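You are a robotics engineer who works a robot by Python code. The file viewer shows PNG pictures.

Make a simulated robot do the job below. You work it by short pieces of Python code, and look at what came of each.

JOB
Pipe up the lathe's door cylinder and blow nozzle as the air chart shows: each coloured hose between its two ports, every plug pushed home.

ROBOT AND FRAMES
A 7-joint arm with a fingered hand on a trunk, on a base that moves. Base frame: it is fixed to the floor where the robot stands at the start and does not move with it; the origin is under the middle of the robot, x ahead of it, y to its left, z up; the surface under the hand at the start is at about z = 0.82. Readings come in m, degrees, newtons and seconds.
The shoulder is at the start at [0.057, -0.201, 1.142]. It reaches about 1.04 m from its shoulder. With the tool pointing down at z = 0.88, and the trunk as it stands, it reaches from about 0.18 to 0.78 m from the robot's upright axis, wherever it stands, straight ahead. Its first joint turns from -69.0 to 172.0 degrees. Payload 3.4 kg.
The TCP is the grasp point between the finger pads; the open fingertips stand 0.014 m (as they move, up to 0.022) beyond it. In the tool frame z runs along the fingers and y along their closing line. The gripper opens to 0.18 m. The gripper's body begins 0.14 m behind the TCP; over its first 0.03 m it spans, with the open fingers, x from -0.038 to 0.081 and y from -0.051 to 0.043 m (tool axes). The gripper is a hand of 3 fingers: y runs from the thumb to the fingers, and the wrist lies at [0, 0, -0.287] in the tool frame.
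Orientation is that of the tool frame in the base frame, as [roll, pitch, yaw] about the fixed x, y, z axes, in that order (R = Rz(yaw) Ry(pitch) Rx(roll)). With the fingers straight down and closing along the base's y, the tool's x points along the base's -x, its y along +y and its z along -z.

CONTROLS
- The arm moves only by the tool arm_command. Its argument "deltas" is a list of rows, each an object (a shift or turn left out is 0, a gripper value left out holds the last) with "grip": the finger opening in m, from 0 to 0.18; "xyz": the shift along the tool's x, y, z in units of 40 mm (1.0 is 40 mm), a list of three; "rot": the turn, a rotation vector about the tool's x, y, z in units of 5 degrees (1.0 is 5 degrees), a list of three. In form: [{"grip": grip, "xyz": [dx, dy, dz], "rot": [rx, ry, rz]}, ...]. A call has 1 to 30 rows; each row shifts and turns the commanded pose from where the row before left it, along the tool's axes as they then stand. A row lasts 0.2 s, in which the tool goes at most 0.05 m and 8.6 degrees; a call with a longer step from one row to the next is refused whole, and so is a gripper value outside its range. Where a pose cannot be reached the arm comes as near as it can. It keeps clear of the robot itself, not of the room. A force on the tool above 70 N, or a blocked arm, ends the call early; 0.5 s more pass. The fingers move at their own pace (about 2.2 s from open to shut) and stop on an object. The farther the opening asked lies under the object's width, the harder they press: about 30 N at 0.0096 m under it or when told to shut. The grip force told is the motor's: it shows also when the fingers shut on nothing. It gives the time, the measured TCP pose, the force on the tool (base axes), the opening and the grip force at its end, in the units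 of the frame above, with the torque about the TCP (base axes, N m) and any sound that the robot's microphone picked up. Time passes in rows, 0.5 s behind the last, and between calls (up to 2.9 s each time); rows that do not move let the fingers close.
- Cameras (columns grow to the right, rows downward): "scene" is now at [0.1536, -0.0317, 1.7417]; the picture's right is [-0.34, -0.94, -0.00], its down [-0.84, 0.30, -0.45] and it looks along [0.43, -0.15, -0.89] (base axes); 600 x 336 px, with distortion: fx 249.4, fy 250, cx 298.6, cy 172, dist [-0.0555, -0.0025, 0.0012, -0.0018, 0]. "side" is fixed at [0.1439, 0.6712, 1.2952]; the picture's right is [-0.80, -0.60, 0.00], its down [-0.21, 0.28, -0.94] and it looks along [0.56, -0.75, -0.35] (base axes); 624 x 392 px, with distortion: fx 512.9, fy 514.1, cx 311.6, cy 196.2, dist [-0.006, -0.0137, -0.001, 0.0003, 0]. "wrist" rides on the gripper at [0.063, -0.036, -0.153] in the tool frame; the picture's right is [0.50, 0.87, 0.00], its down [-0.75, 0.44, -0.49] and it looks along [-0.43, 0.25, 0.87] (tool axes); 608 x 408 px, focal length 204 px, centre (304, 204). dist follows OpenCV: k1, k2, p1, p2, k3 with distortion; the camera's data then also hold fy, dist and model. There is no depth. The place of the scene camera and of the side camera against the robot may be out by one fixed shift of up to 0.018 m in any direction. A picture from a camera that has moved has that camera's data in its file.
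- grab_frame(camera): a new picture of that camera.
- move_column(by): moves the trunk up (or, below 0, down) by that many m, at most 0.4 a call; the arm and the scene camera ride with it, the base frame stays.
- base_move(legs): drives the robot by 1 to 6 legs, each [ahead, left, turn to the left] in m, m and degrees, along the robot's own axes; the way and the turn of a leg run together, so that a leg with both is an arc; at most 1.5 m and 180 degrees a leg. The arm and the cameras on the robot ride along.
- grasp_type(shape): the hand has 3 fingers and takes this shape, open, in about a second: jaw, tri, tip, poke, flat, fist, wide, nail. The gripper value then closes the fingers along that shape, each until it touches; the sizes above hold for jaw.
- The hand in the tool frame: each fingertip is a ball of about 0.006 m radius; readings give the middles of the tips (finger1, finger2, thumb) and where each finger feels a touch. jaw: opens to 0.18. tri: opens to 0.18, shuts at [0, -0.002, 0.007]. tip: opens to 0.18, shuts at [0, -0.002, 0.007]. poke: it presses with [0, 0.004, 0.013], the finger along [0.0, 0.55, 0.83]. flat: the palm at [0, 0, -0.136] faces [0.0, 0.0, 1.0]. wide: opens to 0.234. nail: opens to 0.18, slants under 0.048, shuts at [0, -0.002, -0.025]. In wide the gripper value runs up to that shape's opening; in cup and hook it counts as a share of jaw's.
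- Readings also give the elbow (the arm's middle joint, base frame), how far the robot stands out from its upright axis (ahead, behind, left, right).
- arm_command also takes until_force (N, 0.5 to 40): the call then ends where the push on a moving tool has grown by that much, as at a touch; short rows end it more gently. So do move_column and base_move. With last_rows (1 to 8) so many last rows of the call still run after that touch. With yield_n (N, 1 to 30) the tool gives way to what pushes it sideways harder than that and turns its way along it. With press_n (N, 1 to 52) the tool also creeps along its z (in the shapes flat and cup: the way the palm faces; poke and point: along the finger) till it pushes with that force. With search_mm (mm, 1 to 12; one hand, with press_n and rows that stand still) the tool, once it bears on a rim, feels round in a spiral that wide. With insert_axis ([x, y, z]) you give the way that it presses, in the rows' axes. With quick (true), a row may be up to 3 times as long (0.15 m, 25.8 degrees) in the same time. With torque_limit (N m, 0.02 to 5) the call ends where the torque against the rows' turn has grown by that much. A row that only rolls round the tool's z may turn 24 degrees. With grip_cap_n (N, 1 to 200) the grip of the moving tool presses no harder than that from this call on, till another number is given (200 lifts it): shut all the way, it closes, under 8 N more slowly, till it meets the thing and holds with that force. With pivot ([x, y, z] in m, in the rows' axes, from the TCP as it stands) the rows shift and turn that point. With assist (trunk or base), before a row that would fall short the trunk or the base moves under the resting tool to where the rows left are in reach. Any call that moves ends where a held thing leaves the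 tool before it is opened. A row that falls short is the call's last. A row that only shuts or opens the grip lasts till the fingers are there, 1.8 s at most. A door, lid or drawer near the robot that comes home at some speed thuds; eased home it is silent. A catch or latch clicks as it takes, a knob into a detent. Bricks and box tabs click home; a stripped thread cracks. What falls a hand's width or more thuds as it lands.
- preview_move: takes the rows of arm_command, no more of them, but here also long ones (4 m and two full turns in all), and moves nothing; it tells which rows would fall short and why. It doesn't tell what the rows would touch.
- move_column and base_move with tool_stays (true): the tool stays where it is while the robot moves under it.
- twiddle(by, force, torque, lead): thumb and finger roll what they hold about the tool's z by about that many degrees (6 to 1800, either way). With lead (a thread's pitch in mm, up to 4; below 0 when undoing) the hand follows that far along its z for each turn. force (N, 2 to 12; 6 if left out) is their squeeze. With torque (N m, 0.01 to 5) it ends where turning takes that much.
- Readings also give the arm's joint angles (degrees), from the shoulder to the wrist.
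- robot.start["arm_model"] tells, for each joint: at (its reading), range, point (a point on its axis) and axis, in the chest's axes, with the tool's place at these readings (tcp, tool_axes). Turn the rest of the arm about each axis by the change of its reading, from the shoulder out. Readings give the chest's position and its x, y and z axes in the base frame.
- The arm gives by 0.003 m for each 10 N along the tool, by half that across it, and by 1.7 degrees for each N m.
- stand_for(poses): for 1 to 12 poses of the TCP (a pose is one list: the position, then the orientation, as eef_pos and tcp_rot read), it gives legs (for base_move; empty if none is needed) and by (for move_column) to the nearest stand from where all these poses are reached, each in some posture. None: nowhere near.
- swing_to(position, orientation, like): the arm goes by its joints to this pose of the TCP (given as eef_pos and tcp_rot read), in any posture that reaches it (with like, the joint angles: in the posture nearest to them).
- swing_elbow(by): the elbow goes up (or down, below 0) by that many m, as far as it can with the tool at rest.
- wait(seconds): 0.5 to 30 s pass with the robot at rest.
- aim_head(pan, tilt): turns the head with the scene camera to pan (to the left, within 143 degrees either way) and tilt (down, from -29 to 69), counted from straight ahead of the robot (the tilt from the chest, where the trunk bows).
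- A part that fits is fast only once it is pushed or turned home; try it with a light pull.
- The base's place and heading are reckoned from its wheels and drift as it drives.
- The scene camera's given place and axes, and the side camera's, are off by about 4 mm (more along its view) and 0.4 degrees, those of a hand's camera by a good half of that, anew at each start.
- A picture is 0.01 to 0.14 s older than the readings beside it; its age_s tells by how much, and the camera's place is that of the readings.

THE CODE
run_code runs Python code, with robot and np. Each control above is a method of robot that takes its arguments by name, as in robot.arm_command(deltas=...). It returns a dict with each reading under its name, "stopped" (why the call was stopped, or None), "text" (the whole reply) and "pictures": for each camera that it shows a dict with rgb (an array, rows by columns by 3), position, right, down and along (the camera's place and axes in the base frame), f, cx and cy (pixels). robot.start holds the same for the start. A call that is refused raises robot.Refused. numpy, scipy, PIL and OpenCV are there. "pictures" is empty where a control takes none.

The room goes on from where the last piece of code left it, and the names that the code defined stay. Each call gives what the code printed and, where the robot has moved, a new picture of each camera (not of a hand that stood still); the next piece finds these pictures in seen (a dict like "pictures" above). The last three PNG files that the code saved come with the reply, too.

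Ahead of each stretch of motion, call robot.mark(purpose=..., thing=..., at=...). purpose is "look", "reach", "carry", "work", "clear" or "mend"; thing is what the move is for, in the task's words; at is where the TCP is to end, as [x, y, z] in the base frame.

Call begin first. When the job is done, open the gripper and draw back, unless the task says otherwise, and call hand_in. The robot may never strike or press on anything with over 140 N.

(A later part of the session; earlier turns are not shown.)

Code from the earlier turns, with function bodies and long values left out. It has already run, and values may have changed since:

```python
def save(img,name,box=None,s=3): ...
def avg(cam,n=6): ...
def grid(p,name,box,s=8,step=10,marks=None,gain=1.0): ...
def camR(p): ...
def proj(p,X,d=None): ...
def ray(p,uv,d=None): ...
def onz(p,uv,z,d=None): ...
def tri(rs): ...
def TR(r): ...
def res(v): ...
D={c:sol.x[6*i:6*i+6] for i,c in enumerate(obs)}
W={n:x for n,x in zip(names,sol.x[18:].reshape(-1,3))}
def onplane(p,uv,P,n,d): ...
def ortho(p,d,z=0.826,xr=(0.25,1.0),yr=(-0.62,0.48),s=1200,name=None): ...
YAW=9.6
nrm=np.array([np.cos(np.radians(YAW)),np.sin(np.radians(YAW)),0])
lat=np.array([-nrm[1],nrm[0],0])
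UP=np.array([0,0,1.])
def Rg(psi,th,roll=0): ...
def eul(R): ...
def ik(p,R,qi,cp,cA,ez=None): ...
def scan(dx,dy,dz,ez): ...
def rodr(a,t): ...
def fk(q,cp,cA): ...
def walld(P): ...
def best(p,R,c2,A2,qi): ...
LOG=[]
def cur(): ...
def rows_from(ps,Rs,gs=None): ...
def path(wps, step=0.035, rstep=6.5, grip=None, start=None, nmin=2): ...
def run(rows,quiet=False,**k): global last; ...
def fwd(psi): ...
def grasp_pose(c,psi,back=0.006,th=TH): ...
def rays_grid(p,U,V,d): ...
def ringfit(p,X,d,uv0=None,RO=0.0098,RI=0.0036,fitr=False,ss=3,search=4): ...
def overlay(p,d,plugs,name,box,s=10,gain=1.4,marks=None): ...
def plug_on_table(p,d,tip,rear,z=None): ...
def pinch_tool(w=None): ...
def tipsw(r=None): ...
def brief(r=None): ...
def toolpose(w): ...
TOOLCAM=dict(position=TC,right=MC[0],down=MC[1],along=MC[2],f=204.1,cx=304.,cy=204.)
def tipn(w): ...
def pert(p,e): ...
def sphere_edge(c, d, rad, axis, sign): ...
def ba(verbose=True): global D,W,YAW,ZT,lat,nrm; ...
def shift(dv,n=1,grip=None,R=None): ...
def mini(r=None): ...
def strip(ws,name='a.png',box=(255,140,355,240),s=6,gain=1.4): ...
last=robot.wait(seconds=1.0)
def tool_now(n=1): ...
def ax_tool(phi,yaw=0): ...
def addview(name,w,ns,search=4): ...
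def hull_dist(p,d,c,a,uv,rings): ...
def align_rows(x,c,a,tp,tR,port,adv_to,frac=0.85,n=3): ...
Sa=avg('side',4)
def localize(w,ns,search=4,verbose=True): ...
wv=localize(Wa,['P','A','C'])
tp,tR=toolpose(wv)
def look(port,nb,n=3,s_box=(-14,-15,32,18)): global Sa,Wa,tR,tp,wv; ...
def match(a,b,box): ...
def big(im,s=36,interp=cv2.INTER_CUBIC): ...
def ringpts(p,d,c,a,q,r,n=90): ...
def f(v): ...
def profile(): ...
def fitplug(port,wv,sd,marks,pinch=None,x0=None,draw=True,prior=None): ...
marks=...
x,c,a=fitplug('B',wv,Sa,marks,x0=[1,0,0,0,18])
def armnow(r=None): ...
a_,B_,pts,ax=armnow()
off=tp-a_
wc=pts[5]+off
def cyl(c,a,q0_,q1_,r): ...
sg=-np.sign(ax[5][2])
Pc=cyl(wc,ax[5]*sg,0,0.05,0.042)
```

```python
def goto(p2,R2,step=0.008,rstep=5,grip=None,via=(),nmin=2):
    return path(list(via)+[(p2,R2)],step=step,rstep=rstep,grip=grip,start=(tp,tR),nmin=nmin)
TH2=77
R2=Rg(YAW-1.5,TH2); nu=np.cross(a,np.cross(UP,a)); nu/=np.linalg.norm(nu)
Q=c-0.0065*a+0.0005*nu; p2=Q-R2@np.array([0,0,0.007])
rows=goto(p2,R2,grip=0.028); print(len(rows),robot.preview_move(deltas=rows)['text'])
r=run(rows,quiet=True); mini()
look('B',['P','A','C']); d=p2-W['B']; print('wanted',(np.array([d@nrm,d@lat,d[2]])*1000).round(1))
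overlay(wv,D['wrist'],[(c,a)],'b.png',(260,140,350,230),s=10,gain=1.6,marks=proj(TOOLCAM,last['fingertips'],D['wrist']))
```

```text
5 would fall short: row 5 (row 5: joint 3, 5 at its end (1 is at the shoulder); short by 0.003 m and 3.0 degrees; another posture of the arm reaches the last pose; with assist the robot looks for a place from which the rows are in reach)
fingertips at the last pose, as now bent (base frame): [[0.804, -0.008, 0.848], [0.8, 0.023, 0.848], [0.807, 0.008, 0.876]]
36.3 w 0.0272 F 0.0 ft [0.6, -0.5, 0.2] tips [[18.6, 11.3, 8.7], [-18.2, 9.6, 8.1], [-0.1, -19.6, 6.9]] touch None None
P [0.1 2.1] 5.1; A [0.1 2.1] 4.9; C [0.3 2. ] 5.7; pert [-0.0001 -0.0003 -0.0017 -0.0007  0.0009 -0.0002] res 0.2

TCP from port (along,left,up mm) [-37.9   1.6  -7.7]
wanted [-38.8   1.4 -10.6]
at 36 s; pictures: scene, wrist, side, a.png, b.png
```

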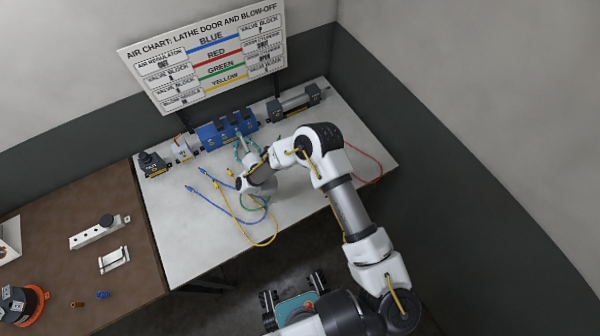

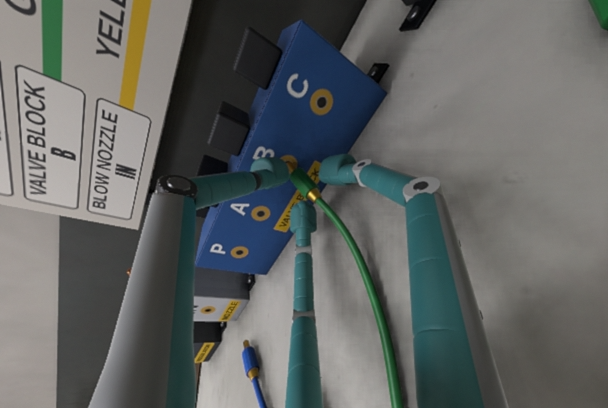

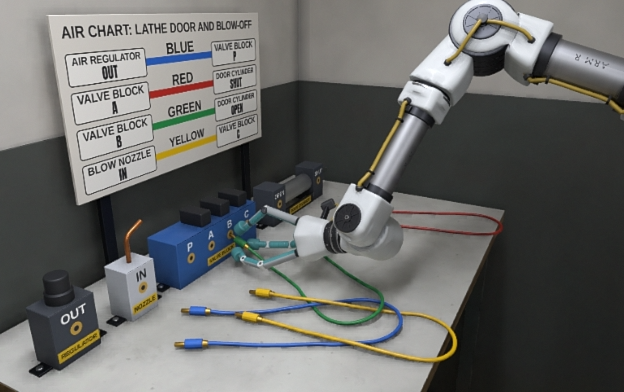

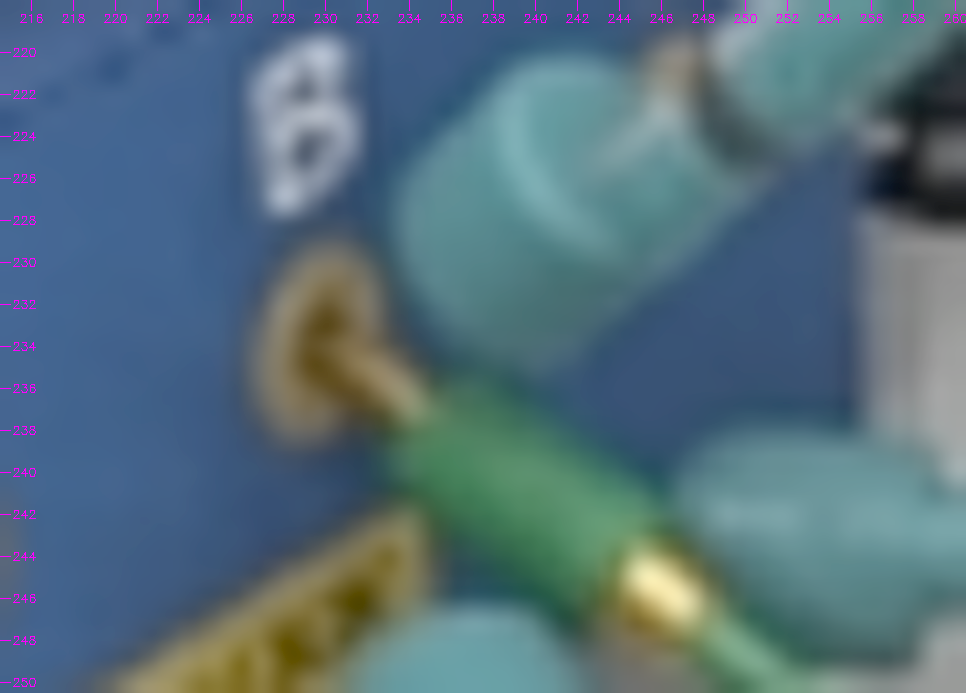

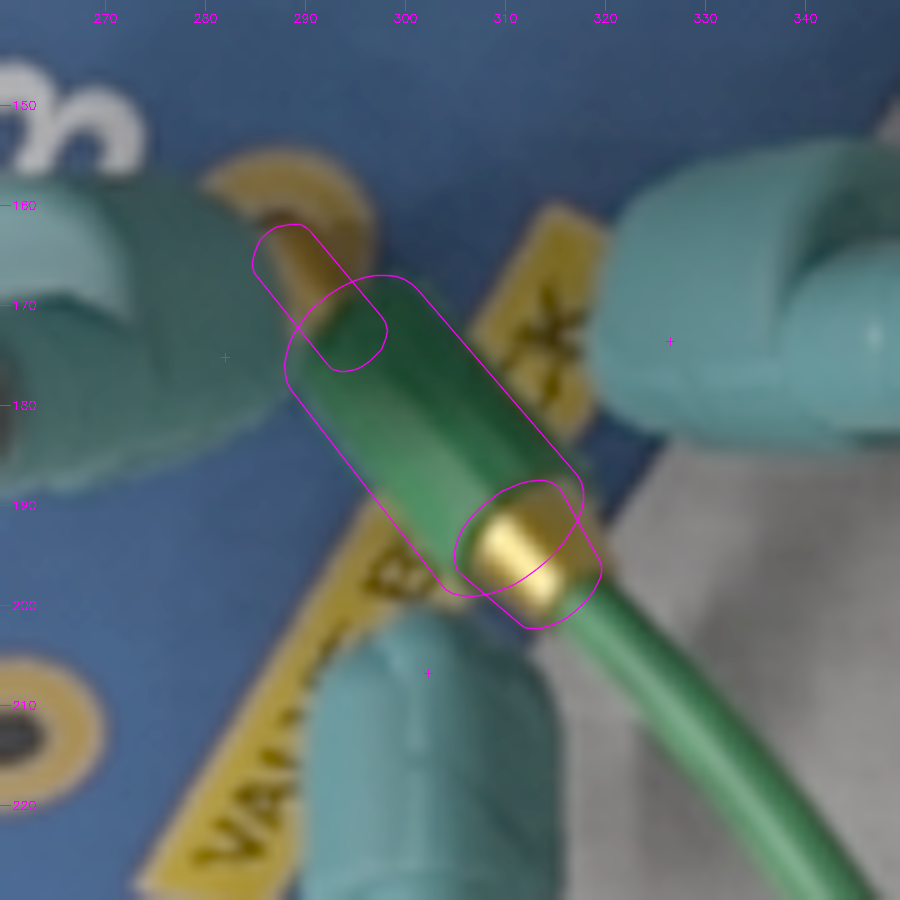

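```python
print(last['joint angles'],eul(tR),last['elbow'])
for th in (73,71,69):
    R2=Rg(YAW-1.5,th); p2=Q-R2@np.array([0,0,0.007]); rows=goto(p2,R2)
    p3=W['B']-0.0345*nrm-R2@np.array([0,0,0.007]); rows+=path([(p3,R2),(p3+0.02*nrm,R2)],step=0.008,start=(p2,R2))
    print(th,robot.preview_move(deltas=rows)['text'].split('\n')[0])
cpn=np.array(last['chest position']); cAn=np.array(last['chest axes'])
for th in (62,77):
  for n in ['OUT','IN','P','B','C','OPEN','SHUT']:
    R2=Rg(YAW,th); p2=W[n]-0.03*nrm
    for dx,dy,h in [(0,0,0),(0,0.08,10)]:
        Z=rodr(UP,np.radians(h)); c2=Z@cpn+[dx,dy,0]; A2=cAn@Z.T
        q,cst=best(p2,R2,c2,A2,np.array([80,25,-85,90,20,-60,-100.])); print(th,n,(dx,dy,h),q.round(),round(cst,1),fk(q,c2,A2)[2][3].round(2))
```

```text
[117.7, -1.9, -146.4, 95.3, -163.9, 61.7, 143.7] [-105.6964   -0.2031  -82.3174] [0.4229, -0.1697, 1.2598]
73 every row is in reach
71 every row is in reach
69 every row is in reach
62 OUT (0, 0, 0) [  80.  -24. -104.   54.   16.  -67.  -85.] 6.6 [ 0.38 -0.01  1.04]
62 OUT (0, 0.08, 10) [ 78.   3. -98.  82.   9. -79. -84.] 0.0 [ 0.45 -0.03  1.02]
62 IN (0, 0, 0) [  80.   -3. -101.   79.   11.  -71.  -85.] 0.2 [ 0.42 -0.15  1.03]
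62 IN (0, 0.08, 10) [ 77.  22. -96.  98.   6. -76. -86.] 0.0 [ 0.45 -0.16  1.02]
62 P (0, 0, 0) [ 78.  14. -97.  91.   7. -68. -90.] 0.0 [ 0.42 -0.26  1.02]
62 P (0, 0.08, 10) [ 73.  38. -92. 106.   4. -69. -90.] 0.0 [ 0.42 -0.26  1.02]
62 B (0, 0, 0) [ 76.  29. -93.  98.   6. -61. -94.] 0.0 [ 0.38 -0.36  1.02]
62 B (0, 0.08, 10) [ 69.  52. -86. 109.   4. -57. -94.] 0.0 [ 0.37 -0.35  1.03]
62 C (0, 0, 0) [ 74.  36. -90.  99.   6. -55. -97.] 0.0 [ 0.36 -0.4   1.02]
62 C (0, 0.08, 10) [ 68.  59. -85. 108.   5. -50. -95.] 0.0 [ 0.34 -0.38  1.04]
62 OPEN (0, 0, 0) [  68.   47.  -80.   97.   11.  -42. -108.] 0.0 [ 0.31 -0.46  1.02]
62 OPEN (0, 0.08, 10) [ 77.  71. -96. 100.   5. -30. -92.] 0.0 [ 0.3  -0.43  1.09]
62 SHUT (0, 0, 0) [  57.   53.  -56.   84.   40.  -29. -149.] 1.6 [ 0.26 -0.49  1.  ]
62 SHUT (0, 0.08, 10) [  49.   73.  -54.   83.   56.  -18. -155.] 2.1 [ 0.26 -0.44  1.06]
77 OUT (0, 0, 0) [  75.  -24. -112.   51.   -2.  -67.  -71.] 6.8 [ 0.37 -0.02  1.01]
77 OUT (0, 0.08, 10) [  79.    2. -110.   79.   -5.  -79.  -69.] 0.0 [ 0.45 -0.03  1.02]
77 IN (0, 0, 0) [  79.   -3. -110.   75.   -7.  -71.  -70.] 0.3 [ 0.42 -0.15  1.02]
77 IN (0, 0.08, 10) [  78.   21. -108.   94.  -12.  -77.  -70.] 0.0 [ 0.45 -0.15  1.02]
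77 P (0, 0, 0) [  79.   14. -108.   88.  -13.  -68.  -71.] 0.0 [ 0.42 -0.26  1.02]
77 P (0, 0.08, 10) [  75.   38. -104.  102.  -19.  -68.  -71.] 0.0 [ 0.42 -0.26  1.02]
77 B (0, 0, 0) [  77.   29. -105.   93.  -19.  -59.  -71.] 0.0 [ 0.38 -0.36  1.02]
77 B (0, 0.08, 10) [ 68.  52. -95. 103. -25. -55. -72.] 0.0 [ 0.36 -0.35  1.02]
77 C (0, 0, 0) [  75.   36. -102.   94.  -21.  -52.  -71.] 0.0 [ 0.36 -0.4   1.02]
77 C (0, 0.08, 10) [ 62.  58. -87. 102. -27. -46. -72.] 0.0 [ 0.33 -0.38  1.02]
77 OPEN (0, 0, 0) [ 68.  49. -91.  90. -28. -35. -70.] 0.2 [ 0.3  -0.47  1.02]
77 OPEN (0, 0.08, 10) [  90.   68. -121.   91.  -45.  -33.  -38.] 0.0 [ 0.31 -0.42  1.11]
77 SHUT (0, 0, 0) [  44.   49.  -47.   77.    1.   -8. -120.] 9.4 [ 0.23 -0.48  0.95]
77 SHUT (0, 0.08, 10) [ 241.  105. -249.   80.  145.    4. -240.] 350.7 [ 0.26 -0.44  1.08]
at 36 s; pictures: scene, wrist, side
```

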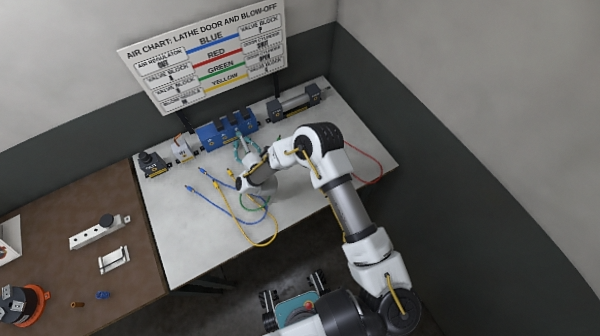

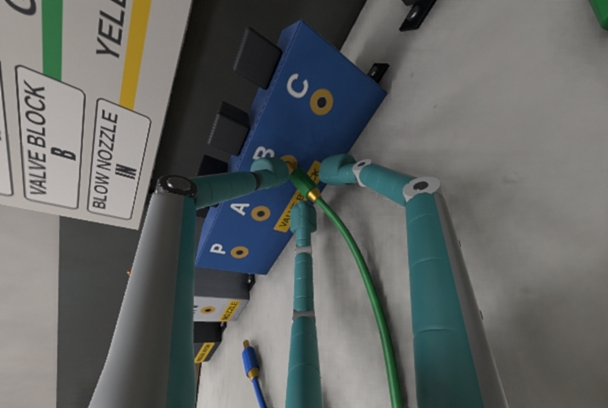

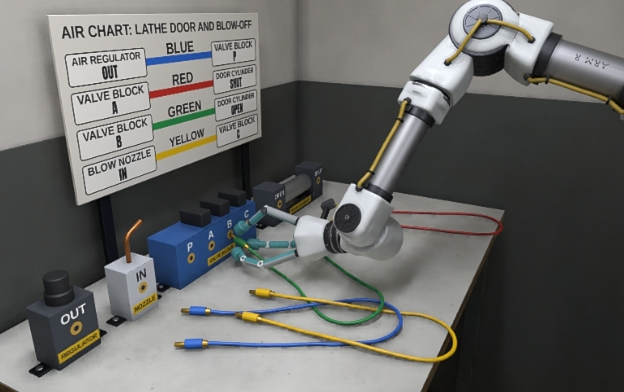

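```python
print(robot.preview_move(deltas=[{}])['text']); print(tipsw().round(3))
R2=Rg(YAW-1.5,73); p2=Q-0.0005*UP-R2@np.array([0,0,0.007])
r=run(goto(p2,R2,grip=0.021),quiet=True); mini()
w_=localize(avg('wrist',2),['P','A','C'],verbose=False); d=toolpose(w_)[0]-p2; print('off',(np.array([d@nrm,d@lat,d[2]])*1000).round(1))
if np.abs(d).max()<0.0018:
    r=run([{'grip':0.008},{}],quiet=True,grip_cap_n=2.5); mini()
look('B',['P','A','C'])
```

```text
every row is in reach
fingertips at the last pose, as now bent (base frame): [[0.804, -0.009, 0.85], [0.8, 0.026, 0.851], [0.809, 0.01, 0.88]]
[[ 0.804 -0.011  0.849]
 [ 0.799  0.026  0.851]
 [ 0.808  0.009  0.88 ]]
37.4 w 0.0219 F 4.3 ft [0.2, -0.5, 0.7] tips [[12.5, 6.5, 4.8], [-10.6, 6.0, 4.5], [-0.3, -13.9, 5.7]] touch [[0.0083, 0.005, 0.0055], [-0.0072, 0.0053, 0.0041], [-0.0006, -0.0102, 0.0095]] None
off [-0.1  0.6  0.9]
38.4 w 0.0217 F 3.1 ft [0.0, -0.1, 0.5] tips [[12.9, 6.8, 6.2], [-12.5, 6.3, 6.4], [0.3, -15.6, 5.8]] touch [[0.0077, 0.0046, 0.0043], [-0.0069, 0.0046, 0.0053], None] None
P [-0.8  1.5] 5.4; A [-0.6  1.4] 5.3; C [-0.2  1.3] 5.7; pert [-0.0004  0.0001 -0.001  -0.0006  0.0007  0.0004] res 0.1

TCP from port (along,left,up mm) [-38.6   2.4 -10.2]
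at 38 s; pictures: scene, wrist, side, a.png, b.png
```

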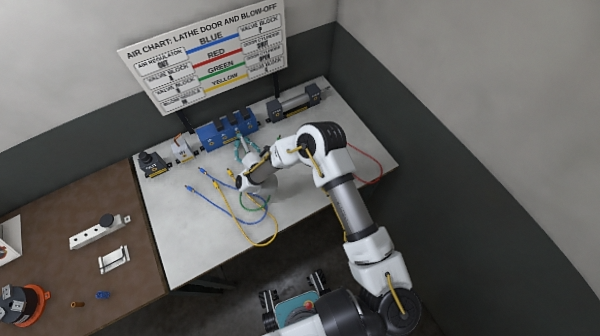

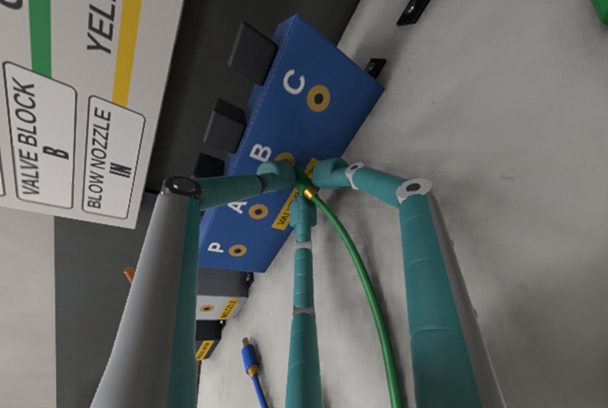

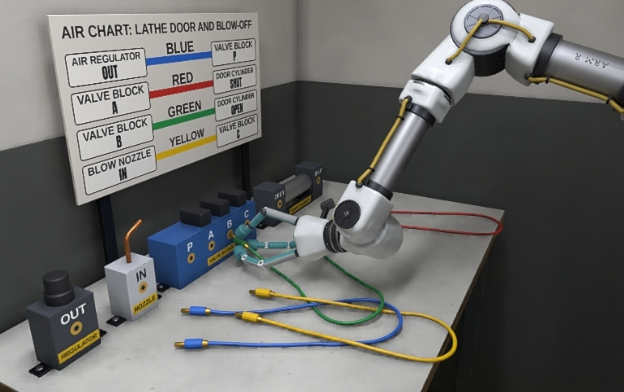

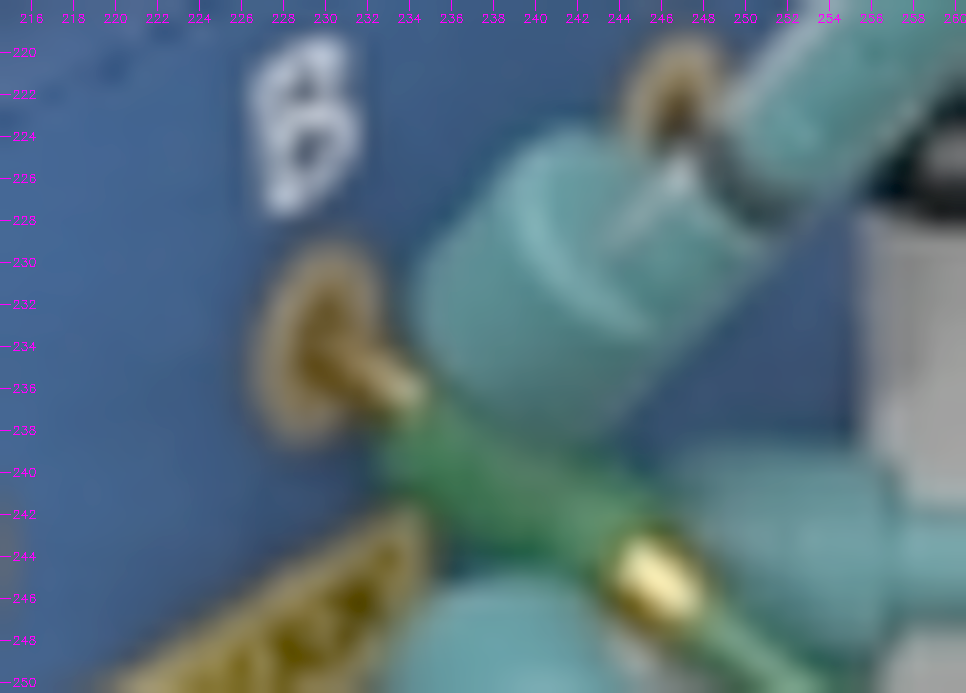

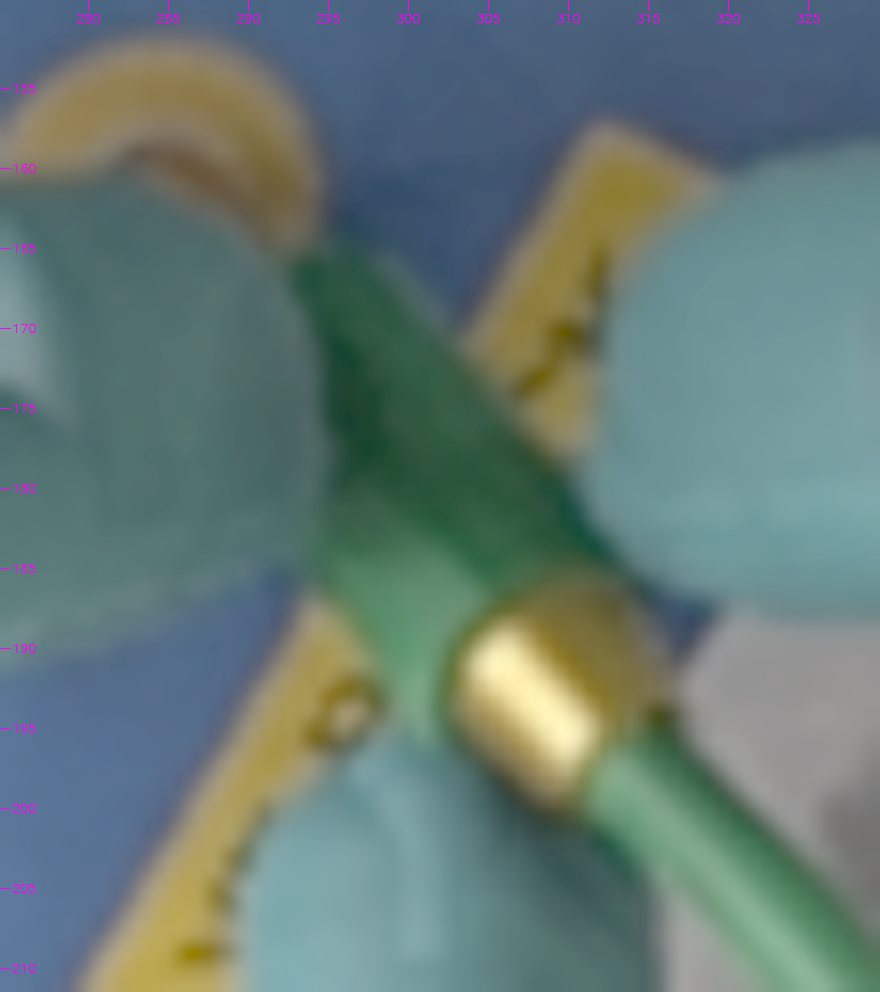

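```python
robot.mark(purpose='work',thing='green hose, plug into valve block B',at=[0.812,0.008,0.871])
# lower contact line is about 37 mm from the tip: swing it from 21 degrees to level
L=0.037; via=[]
for pit in (14,7,0):
    dv=-L*(np.cos(np.radians(pit))-np.cos(np.radians(21)))*nrm+L*(np.sin(np.radians(21))-np.sin(np.radians(pit)))*UP+(21-pit)/21*(0.0015*nrm-0.0021*lat)
    via.append((tp+dv,Rg(YAW-1.5*pit/21,73)))
r=run(goto(*via[-1],via=via[:-1],step=0.004)+[{}],quiet=True,grip_cap_n=5); mini()
look('B',['P','A','C'])
```

```text
40.1 w 0.0187 F 4.4 ft [-0.8, 0.2, -0.9] tips [[11.8, 6.5, 5.9], [-10.8, 5.5, 5.8], [0.2, -10.5, 4.6]] touch [[0.0064, 0.005, 0.0062], [-0.0067, 0.005, 0.0066], [0.0008, -0.0058, 0.0073]] None
P [-0.2  0.5] 5.9; A [-0.2  0.6] 5.2; C [-0.3  0.6] 5.5; pert [ 0.0001  0.0003 -0.0006  0.      0.0004 -0.    ] res 0.2

TCP from port (along,left,up mm) [-40.1   0.7   3.2]
at 40 s; pictures: scene, wrist, side, a.png, b.png
```

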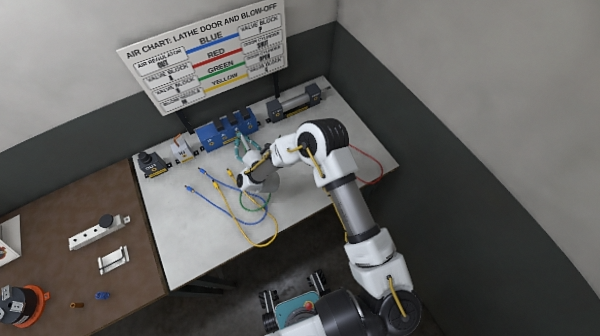

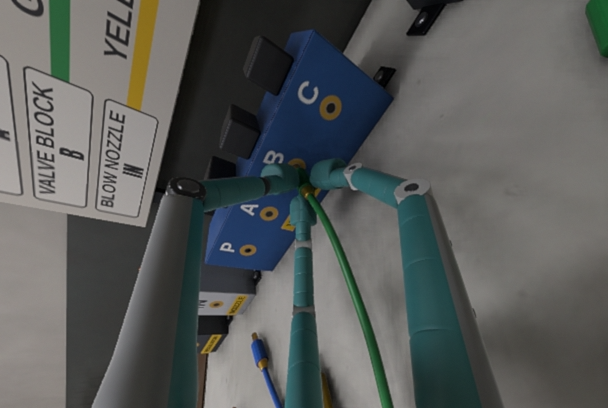

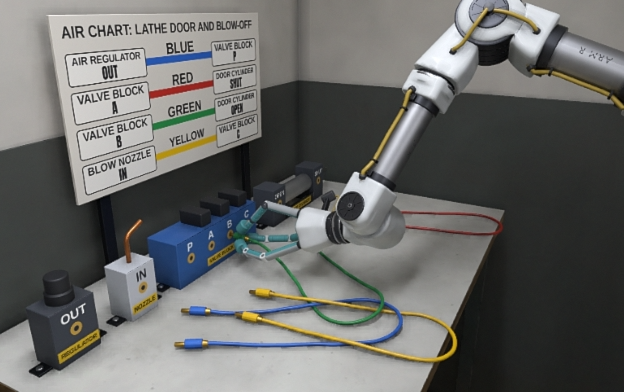

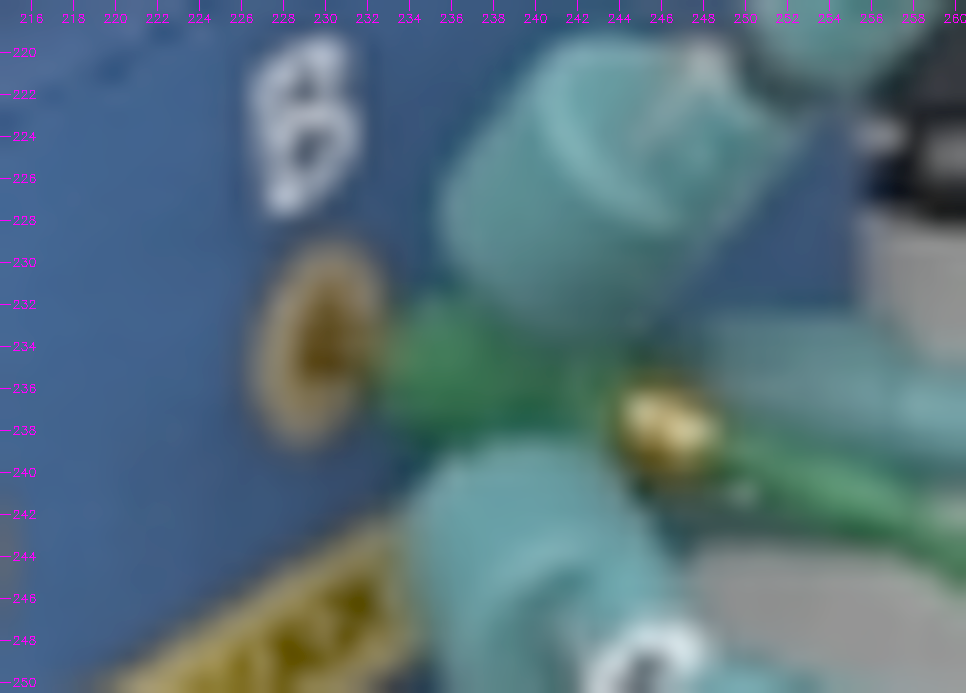

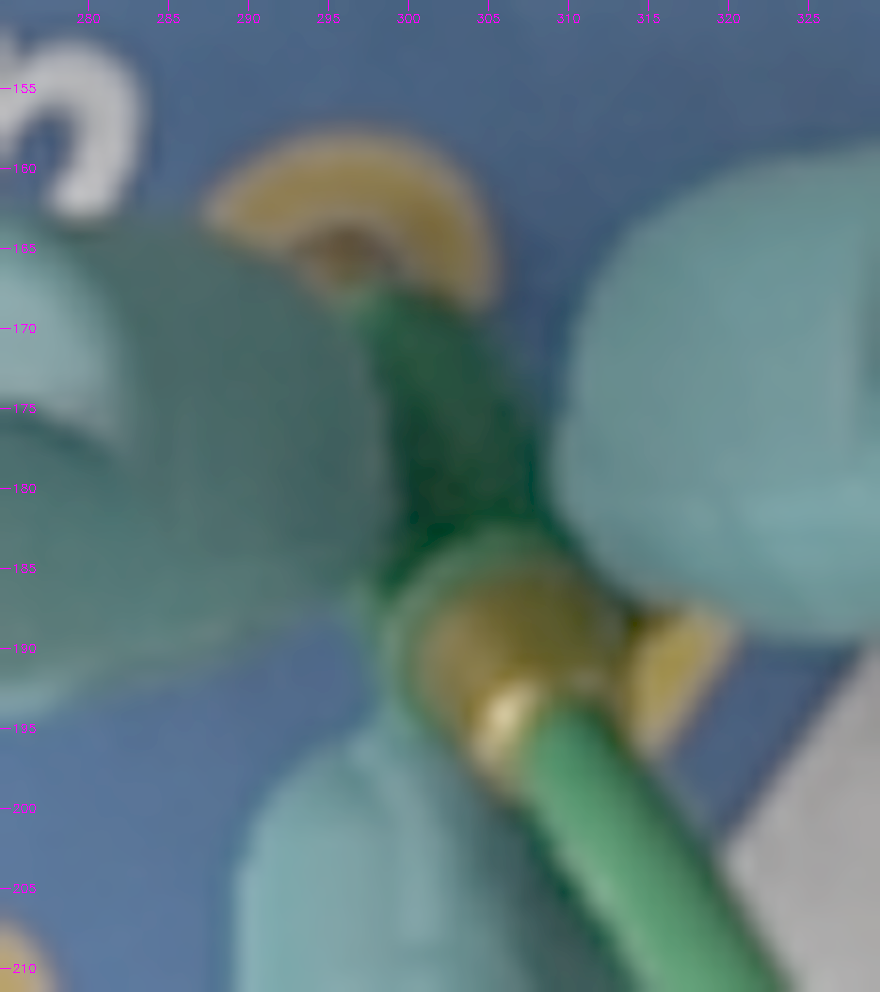

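```python
r=run([{},{},{}],quiet=True,grip_cap_n=12); mini()
if r['finger_force']>6:
    r=run(shift(0.018*nrm,12),until_force=12)
look('B',['P','A','C'])
```

```text
41.1 w 0.0186 F 11.3 ft [0.4, 0.2, -0.8] tips [[12.1, 6.0, 6.2], [-10.3, 5.3, 6.2], [-0.1, -8.7, 4.5]] touch [[0.007, 0.0051, 0.0046], [-0.0067, 0.0053, 0.005], [-0.0005, -0.005, 0.0058]] None
clock: 43.8
eef_pos: [0.8039, 0.0074, 0.8738]
tcp_rot: [-107.4, 0.2, -80.9]
ft_force: [-4.0, -0.9, 2.1]
torque: [0.0, -0.01, 0.0]
width: 0.0184
finger_force: 12.5
fingertips: [[0.0104, 0.0077, 0.0063], [-0.0093, 0.007, 0.006], [0.0006, -0.0092, 0.0052]]
touch: [[0.0066, 0.0063, 0.0055], [-0.0067, 0.0059, 0.0053], [-0.0006, -0.0048, 0.0064]]
joint angles: [120.0, -0.6, -146.1, 95.5, -163.4, 57.3, 142.7]
elbow: [0.4211, -0.1787, 1.2722]
stopped in row 11: the force on the tool changed by as much as was asked; the commanded pose now lies on the row's line, as far along as the tool got
P [0.2 1.6] 6.0; A [0.2 1.7] 5.4; C [0.  1.9] 5.6; pert [ 0.0001  0.     -0.0017  0.0004  0.0009 -0.0005] res 0.4

TCP from port (along,left,up mm) [-33.1   1.3   2.8]
at 44 s; pictures: scene, wrist, side, a.png, b.png
```

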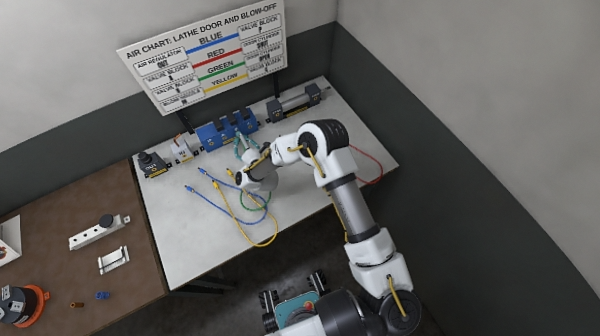

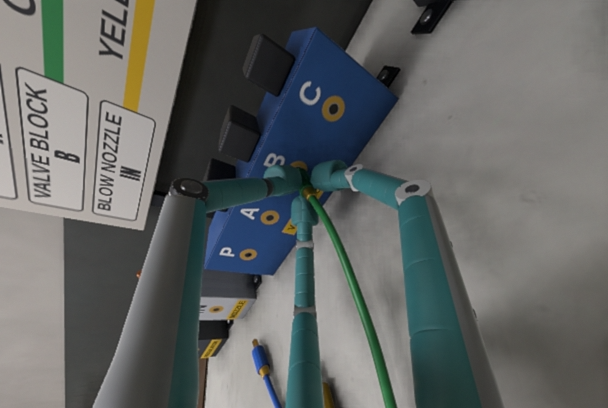

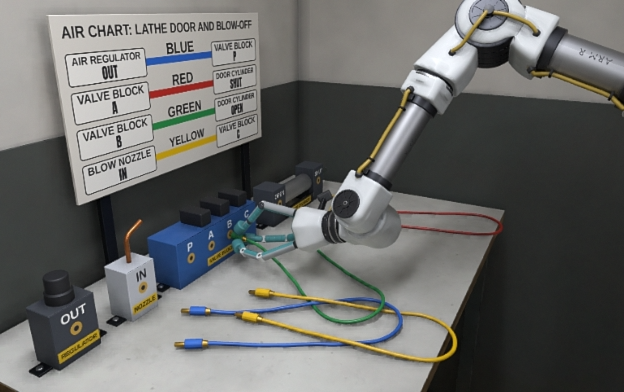

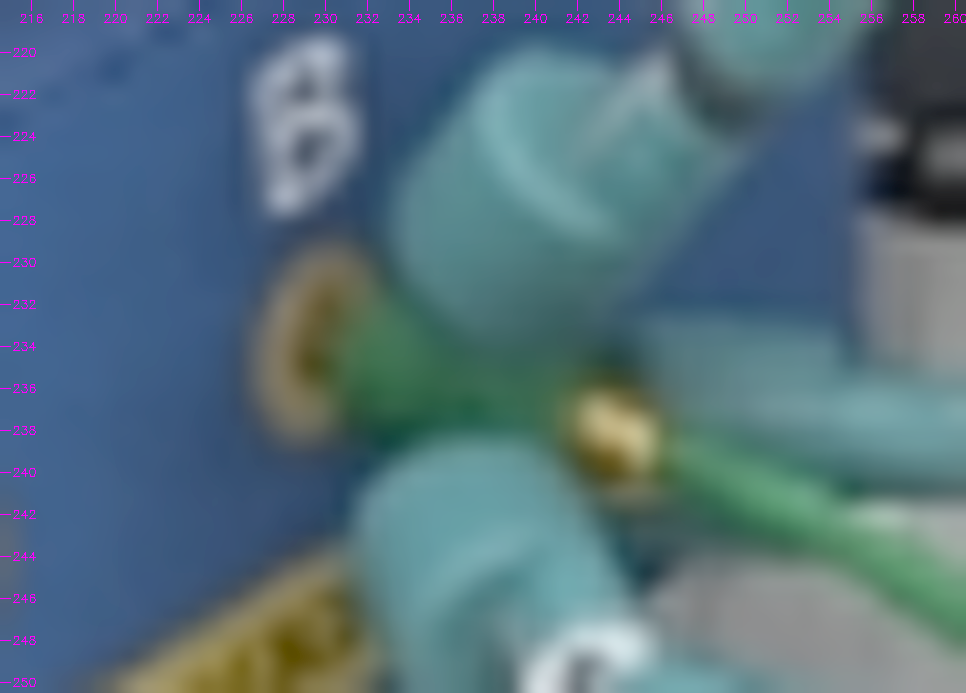

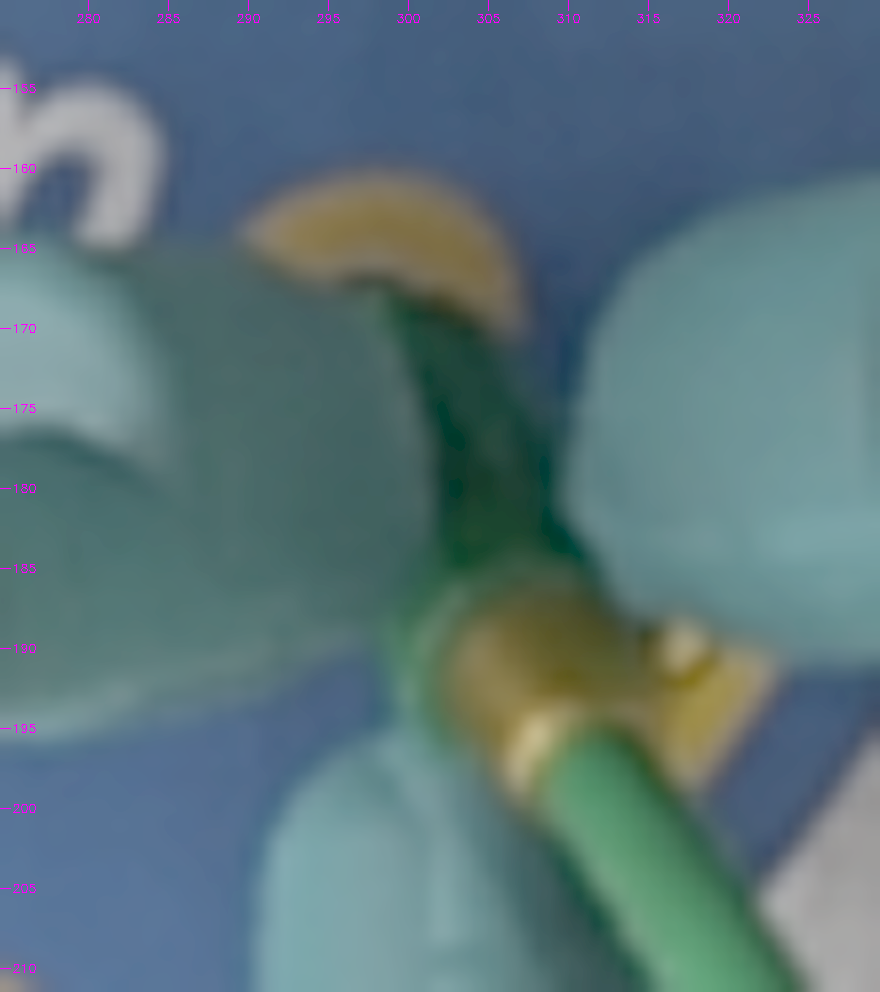

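```python
r=run([{},{}],quiet=True,grip_cap_n=20); mini()
if r['finger_force']>10:
    r=run(shift(0.018*nrm+0.001*UP-0.001*lat,12),until_force=18)
look('B',['P','A','C'])
```

```text
44.5 w 0.0187 F 20.1 ft [-4.3, -1.1, 1.9] tips [[9.2, 7.0, 5.4], [-10.8, 7.1, 4.9], [0.7, -8.4, 3.8]] touch [[0.0065, 0.0069, 0.0054], [-0.0066, 0.0069, 0.0048], [-0.0005, -0.0045, 0.0055]] None
clock: 46.9
eef_pos: [0.8042, 0.0069, 0.8722]
tcp_rot: [-107.8, 0.1, -80.8]
ft_force: [-6.2, -1.3, 1.9]
torque: [0.03, 0.01, 0.0]
width: 0.0215
finger_force: 20.4
fingertips: [[0.0109, 0.0062, 0.0051], [-0.0101, 0.0052, 0.0048], [-0.0002, -0.0086, 0.0027]]
touch: [[0.0073, 0.0054, 0.0042], [-0.0071, 0.0041, 0.0051], [0.0, -0.0051, 0.0037]]
joint angles: [120.4, -0.5, -146.1, 95.2, -163.1, 56.5, 142.5]
elbow: [0.4211, -0.1787, 1.2722]
stopped in row 10: the force on the tool changed by as much as was asked; the commanded pose now lies on the row's line, as far along as the tool got
P [-0.7  1.4] 5.9; A [-0.3  1.4] 5.1; C [0.4 1.5] 5.8; pert [-0.0008 -0.0005 -0.0008 -0.      0.0009 -0.0001] res 0.4

TCP from port (along,left,up mm) [-30.6   0.8   2.4]
at 47 s; pictures: scene, wrist, side, a.png, b.png
```

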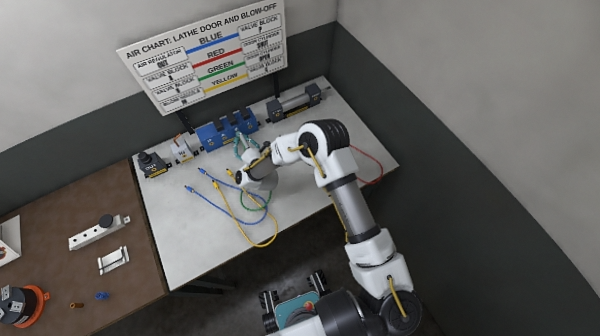

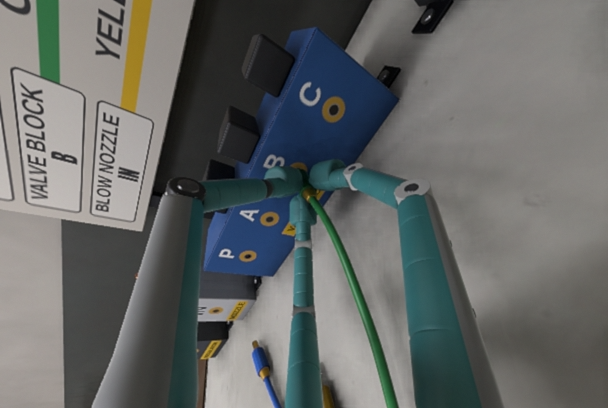

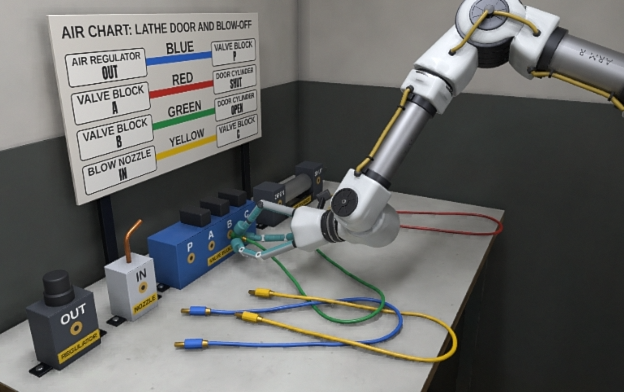

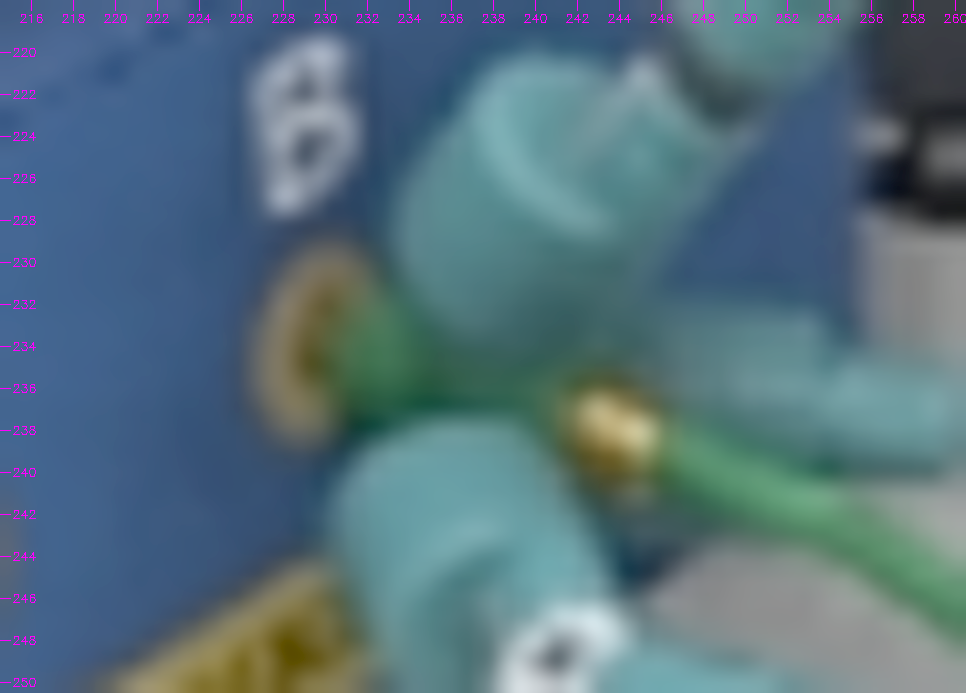

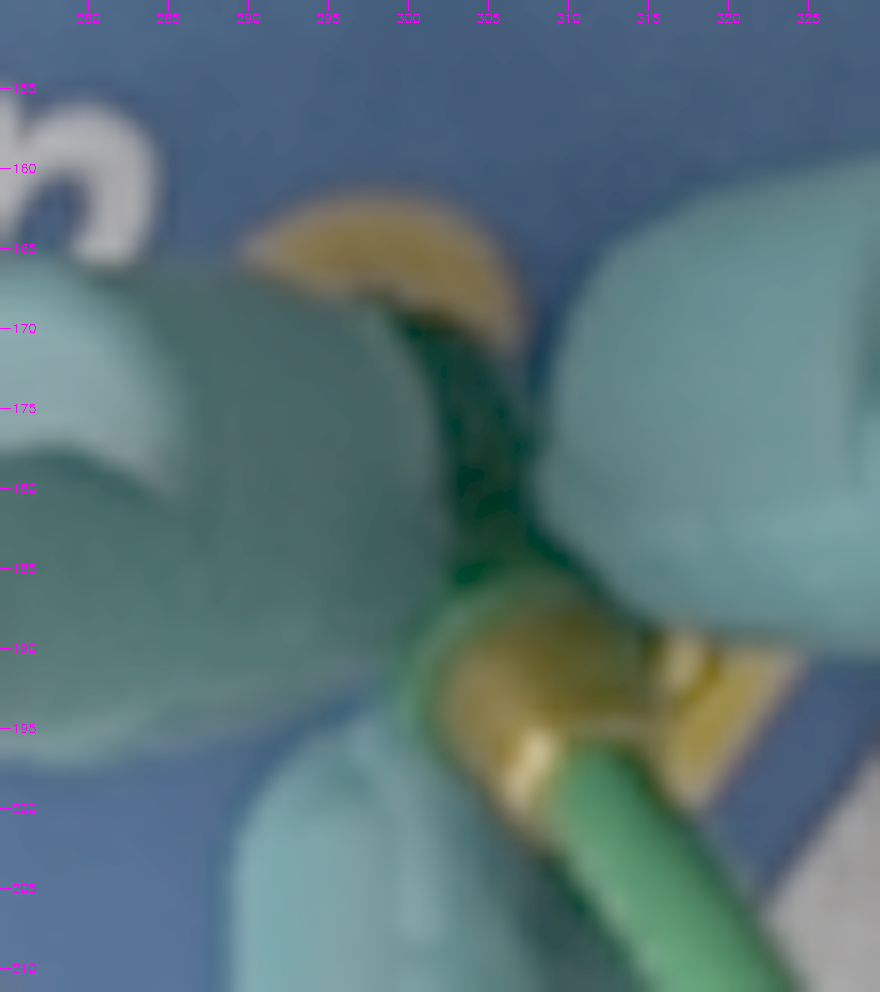

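```python
Sb=avg('side',8)
marks=[('s','line',(231.0,234.1),0.4),('s','pt',(243.7,237.9),-16.5,0.5),('s','body',(230.3,234.5),0.6),('w','pt',(311.0,198.0),-20.4,0.9)]+[('w','body',uv,0.5) for uv in [(300,168.8),(304,170.3),(298.8,192),(301,197)]]+[('w','fer',uv,0.5) for uv in [(308,202.7),(316.2,195),(303,197)]]
x,c,a=fitplug('B',wv,Sb,marks,x0=[8,0,0,0,0])
print(LOG[-1]['text'])
```

```text
tip along,left,up [mm], yaw,pitch [ 8.7  0.2  1.1 -1.   4.7] +- [0.6 0.6 1.  1.  1.7] res [-0.1  0.3  0.2  0.9  1.6  0.1  0.6  0.4  0.1 -0.5 -1.4 -0.6  1.4  0.6  0.6]
clock: 46.9
eef_pos: [0.8042, 0.0069, 0.8722]
tcp_rot: [-107.8, 0.1, -80.8]
ft_force: [-6.2, -1.3, 1.9]
torque: [0.03, 0.01, 0.0]
width: 0.0215
finger_force: 20.4
shape: jaw
fingertips: [[0.0109, 0.0062, 0.0051], [-0.0101, 0.0052, 0.0048], [-0.0002, -0.0086, 0.0027]]
touch: [[0.0073, 0.0054, 0.0042], [-0.0071, 0.0041, 0.0051], [0.0, -0.0051, 0.0037]]
joint angles: [120.4, -0.5, -146.1, 95.2, -163.1, 56.5, 142.5]
elbow: [0.4211, -0.1787, 1.2722]
joints allow a turn about the tool's z of: [30.0, -310.0]
trunk travel left (down, up): [-0.254, 0.288]
robot x, y, heading: [0.0004, 0.0025, -0.1]
stands out: [0.82, 0.255, 0.238, 0.273]
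chest position: [0.0395, -0.002, 1.1469]
chest axes: [[0.9924, 0.0004, -0.1234], [-0.0001, 1.0, 0.0024], [0.1234, -0.0024, 0.9924]]
head pan, tilt: [-19.9, 62.7]
stopped in row 10: the force on the tool changed by as much as was asked; the commanded pose now lies on the row's line, as far along as the tool got
at 47 s; pictures: a.png, b.png
```

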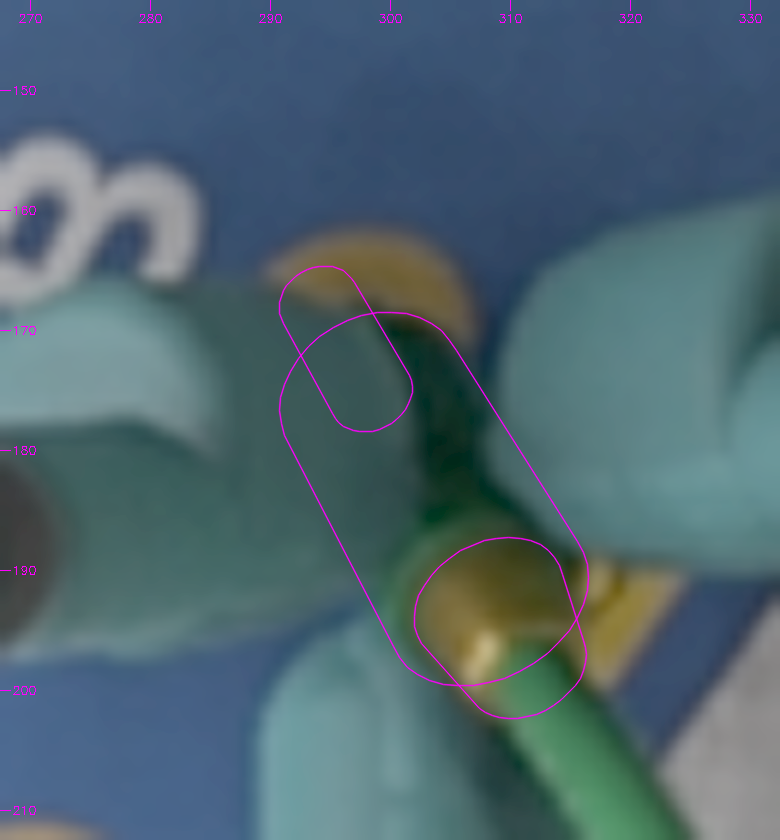

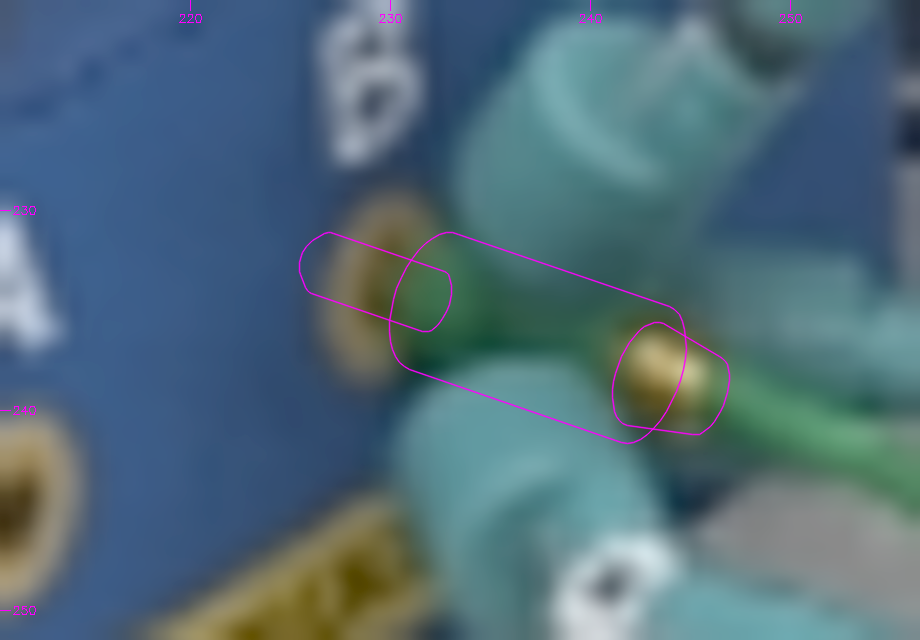

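```python
def fr(r=None):
    r=r or last; F=np.array(r.get('mean force',r['ft_force'])); return np.array([F@nrm,F@lat,F[2]]).round(1)
def pr(r=None):
    r=r or last; d=np.array(r['eef_pos'])-W[PORT]; return (np.array([d@nrm,d@lat,d[2]])*1000).round(1)
PORT='B'
def axis_t(): return [float(v) for v in cur()[1].T@nrm]
r=run(shift(0.003*UP-0.0005*lat,1)+[{}]*3,quiet=True); print(fr(),pr()); mini()
r=run([{}]*8,quiet=True,press_n=18,insert_axis=axis_t()); print(fr(),pr()); brief()
look('B',['P','A','C'])
```

```text
[-4.6  0.2 -1.5] [-30.2   0.4   3.7]
47.8 w 0.0214 F 20.0 ft [-4.4, 0.0, -1.2] tips [[9.8, 6.0, 4.8], [-10.7, 6.6, 4.9], [-0.2, -8.6, 2.7]] touch [[0.0074, 0.0049, 0.0049], [-0.0076, 0.0047, 0.0053], [0.0001, -0.0046, 0.004]] None
[-10.8   0.2  -0.6] [-23.8   0.7   4.4]
clock: 49.8
eef_pos: [0.8113, 0.0083, 0.8744]
tcp_rot: [-107.9, 0.1, -80.8]
ft_force: [-11.9, -2.1, -0.7]
mean force: [-10.7, -1.57, -0.65]
torque: [0.0, 0.1, 0.03]
width: 0.0215
finger_force: 20.1
fingertips: [[0.0098, 0.006, 0.0048], [-0.0107, 0.0066, 0.0049], [-0.0002, -0.0069, 0.0032]]
touch: [[0.0066, 0.0052, 0.0053], [-0.0064, 0.0053, 0.0052], [0.0, -0.0041, 0.0037]]
joint angles: [120.2, -0.5, -145.9, 93.8, -162.8, 55.2, 141.5]
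elbow: [0.4182, -0.1792, 1.273]
heard: snap
P [ 0.  -0.5] 6.0; A [-0.1 -0.5] 5.5; C [-0.6 -0.8] 5.4; pert [ 0.0005  0.0006  0.0003 -0.0006 -0.0005  0.0006] res 0.5

TCP from port (along,left,up mm) [-23.7   0.6   4.3]
at 50 s; pictures: scene, wrist, side, a.png, b.png
```

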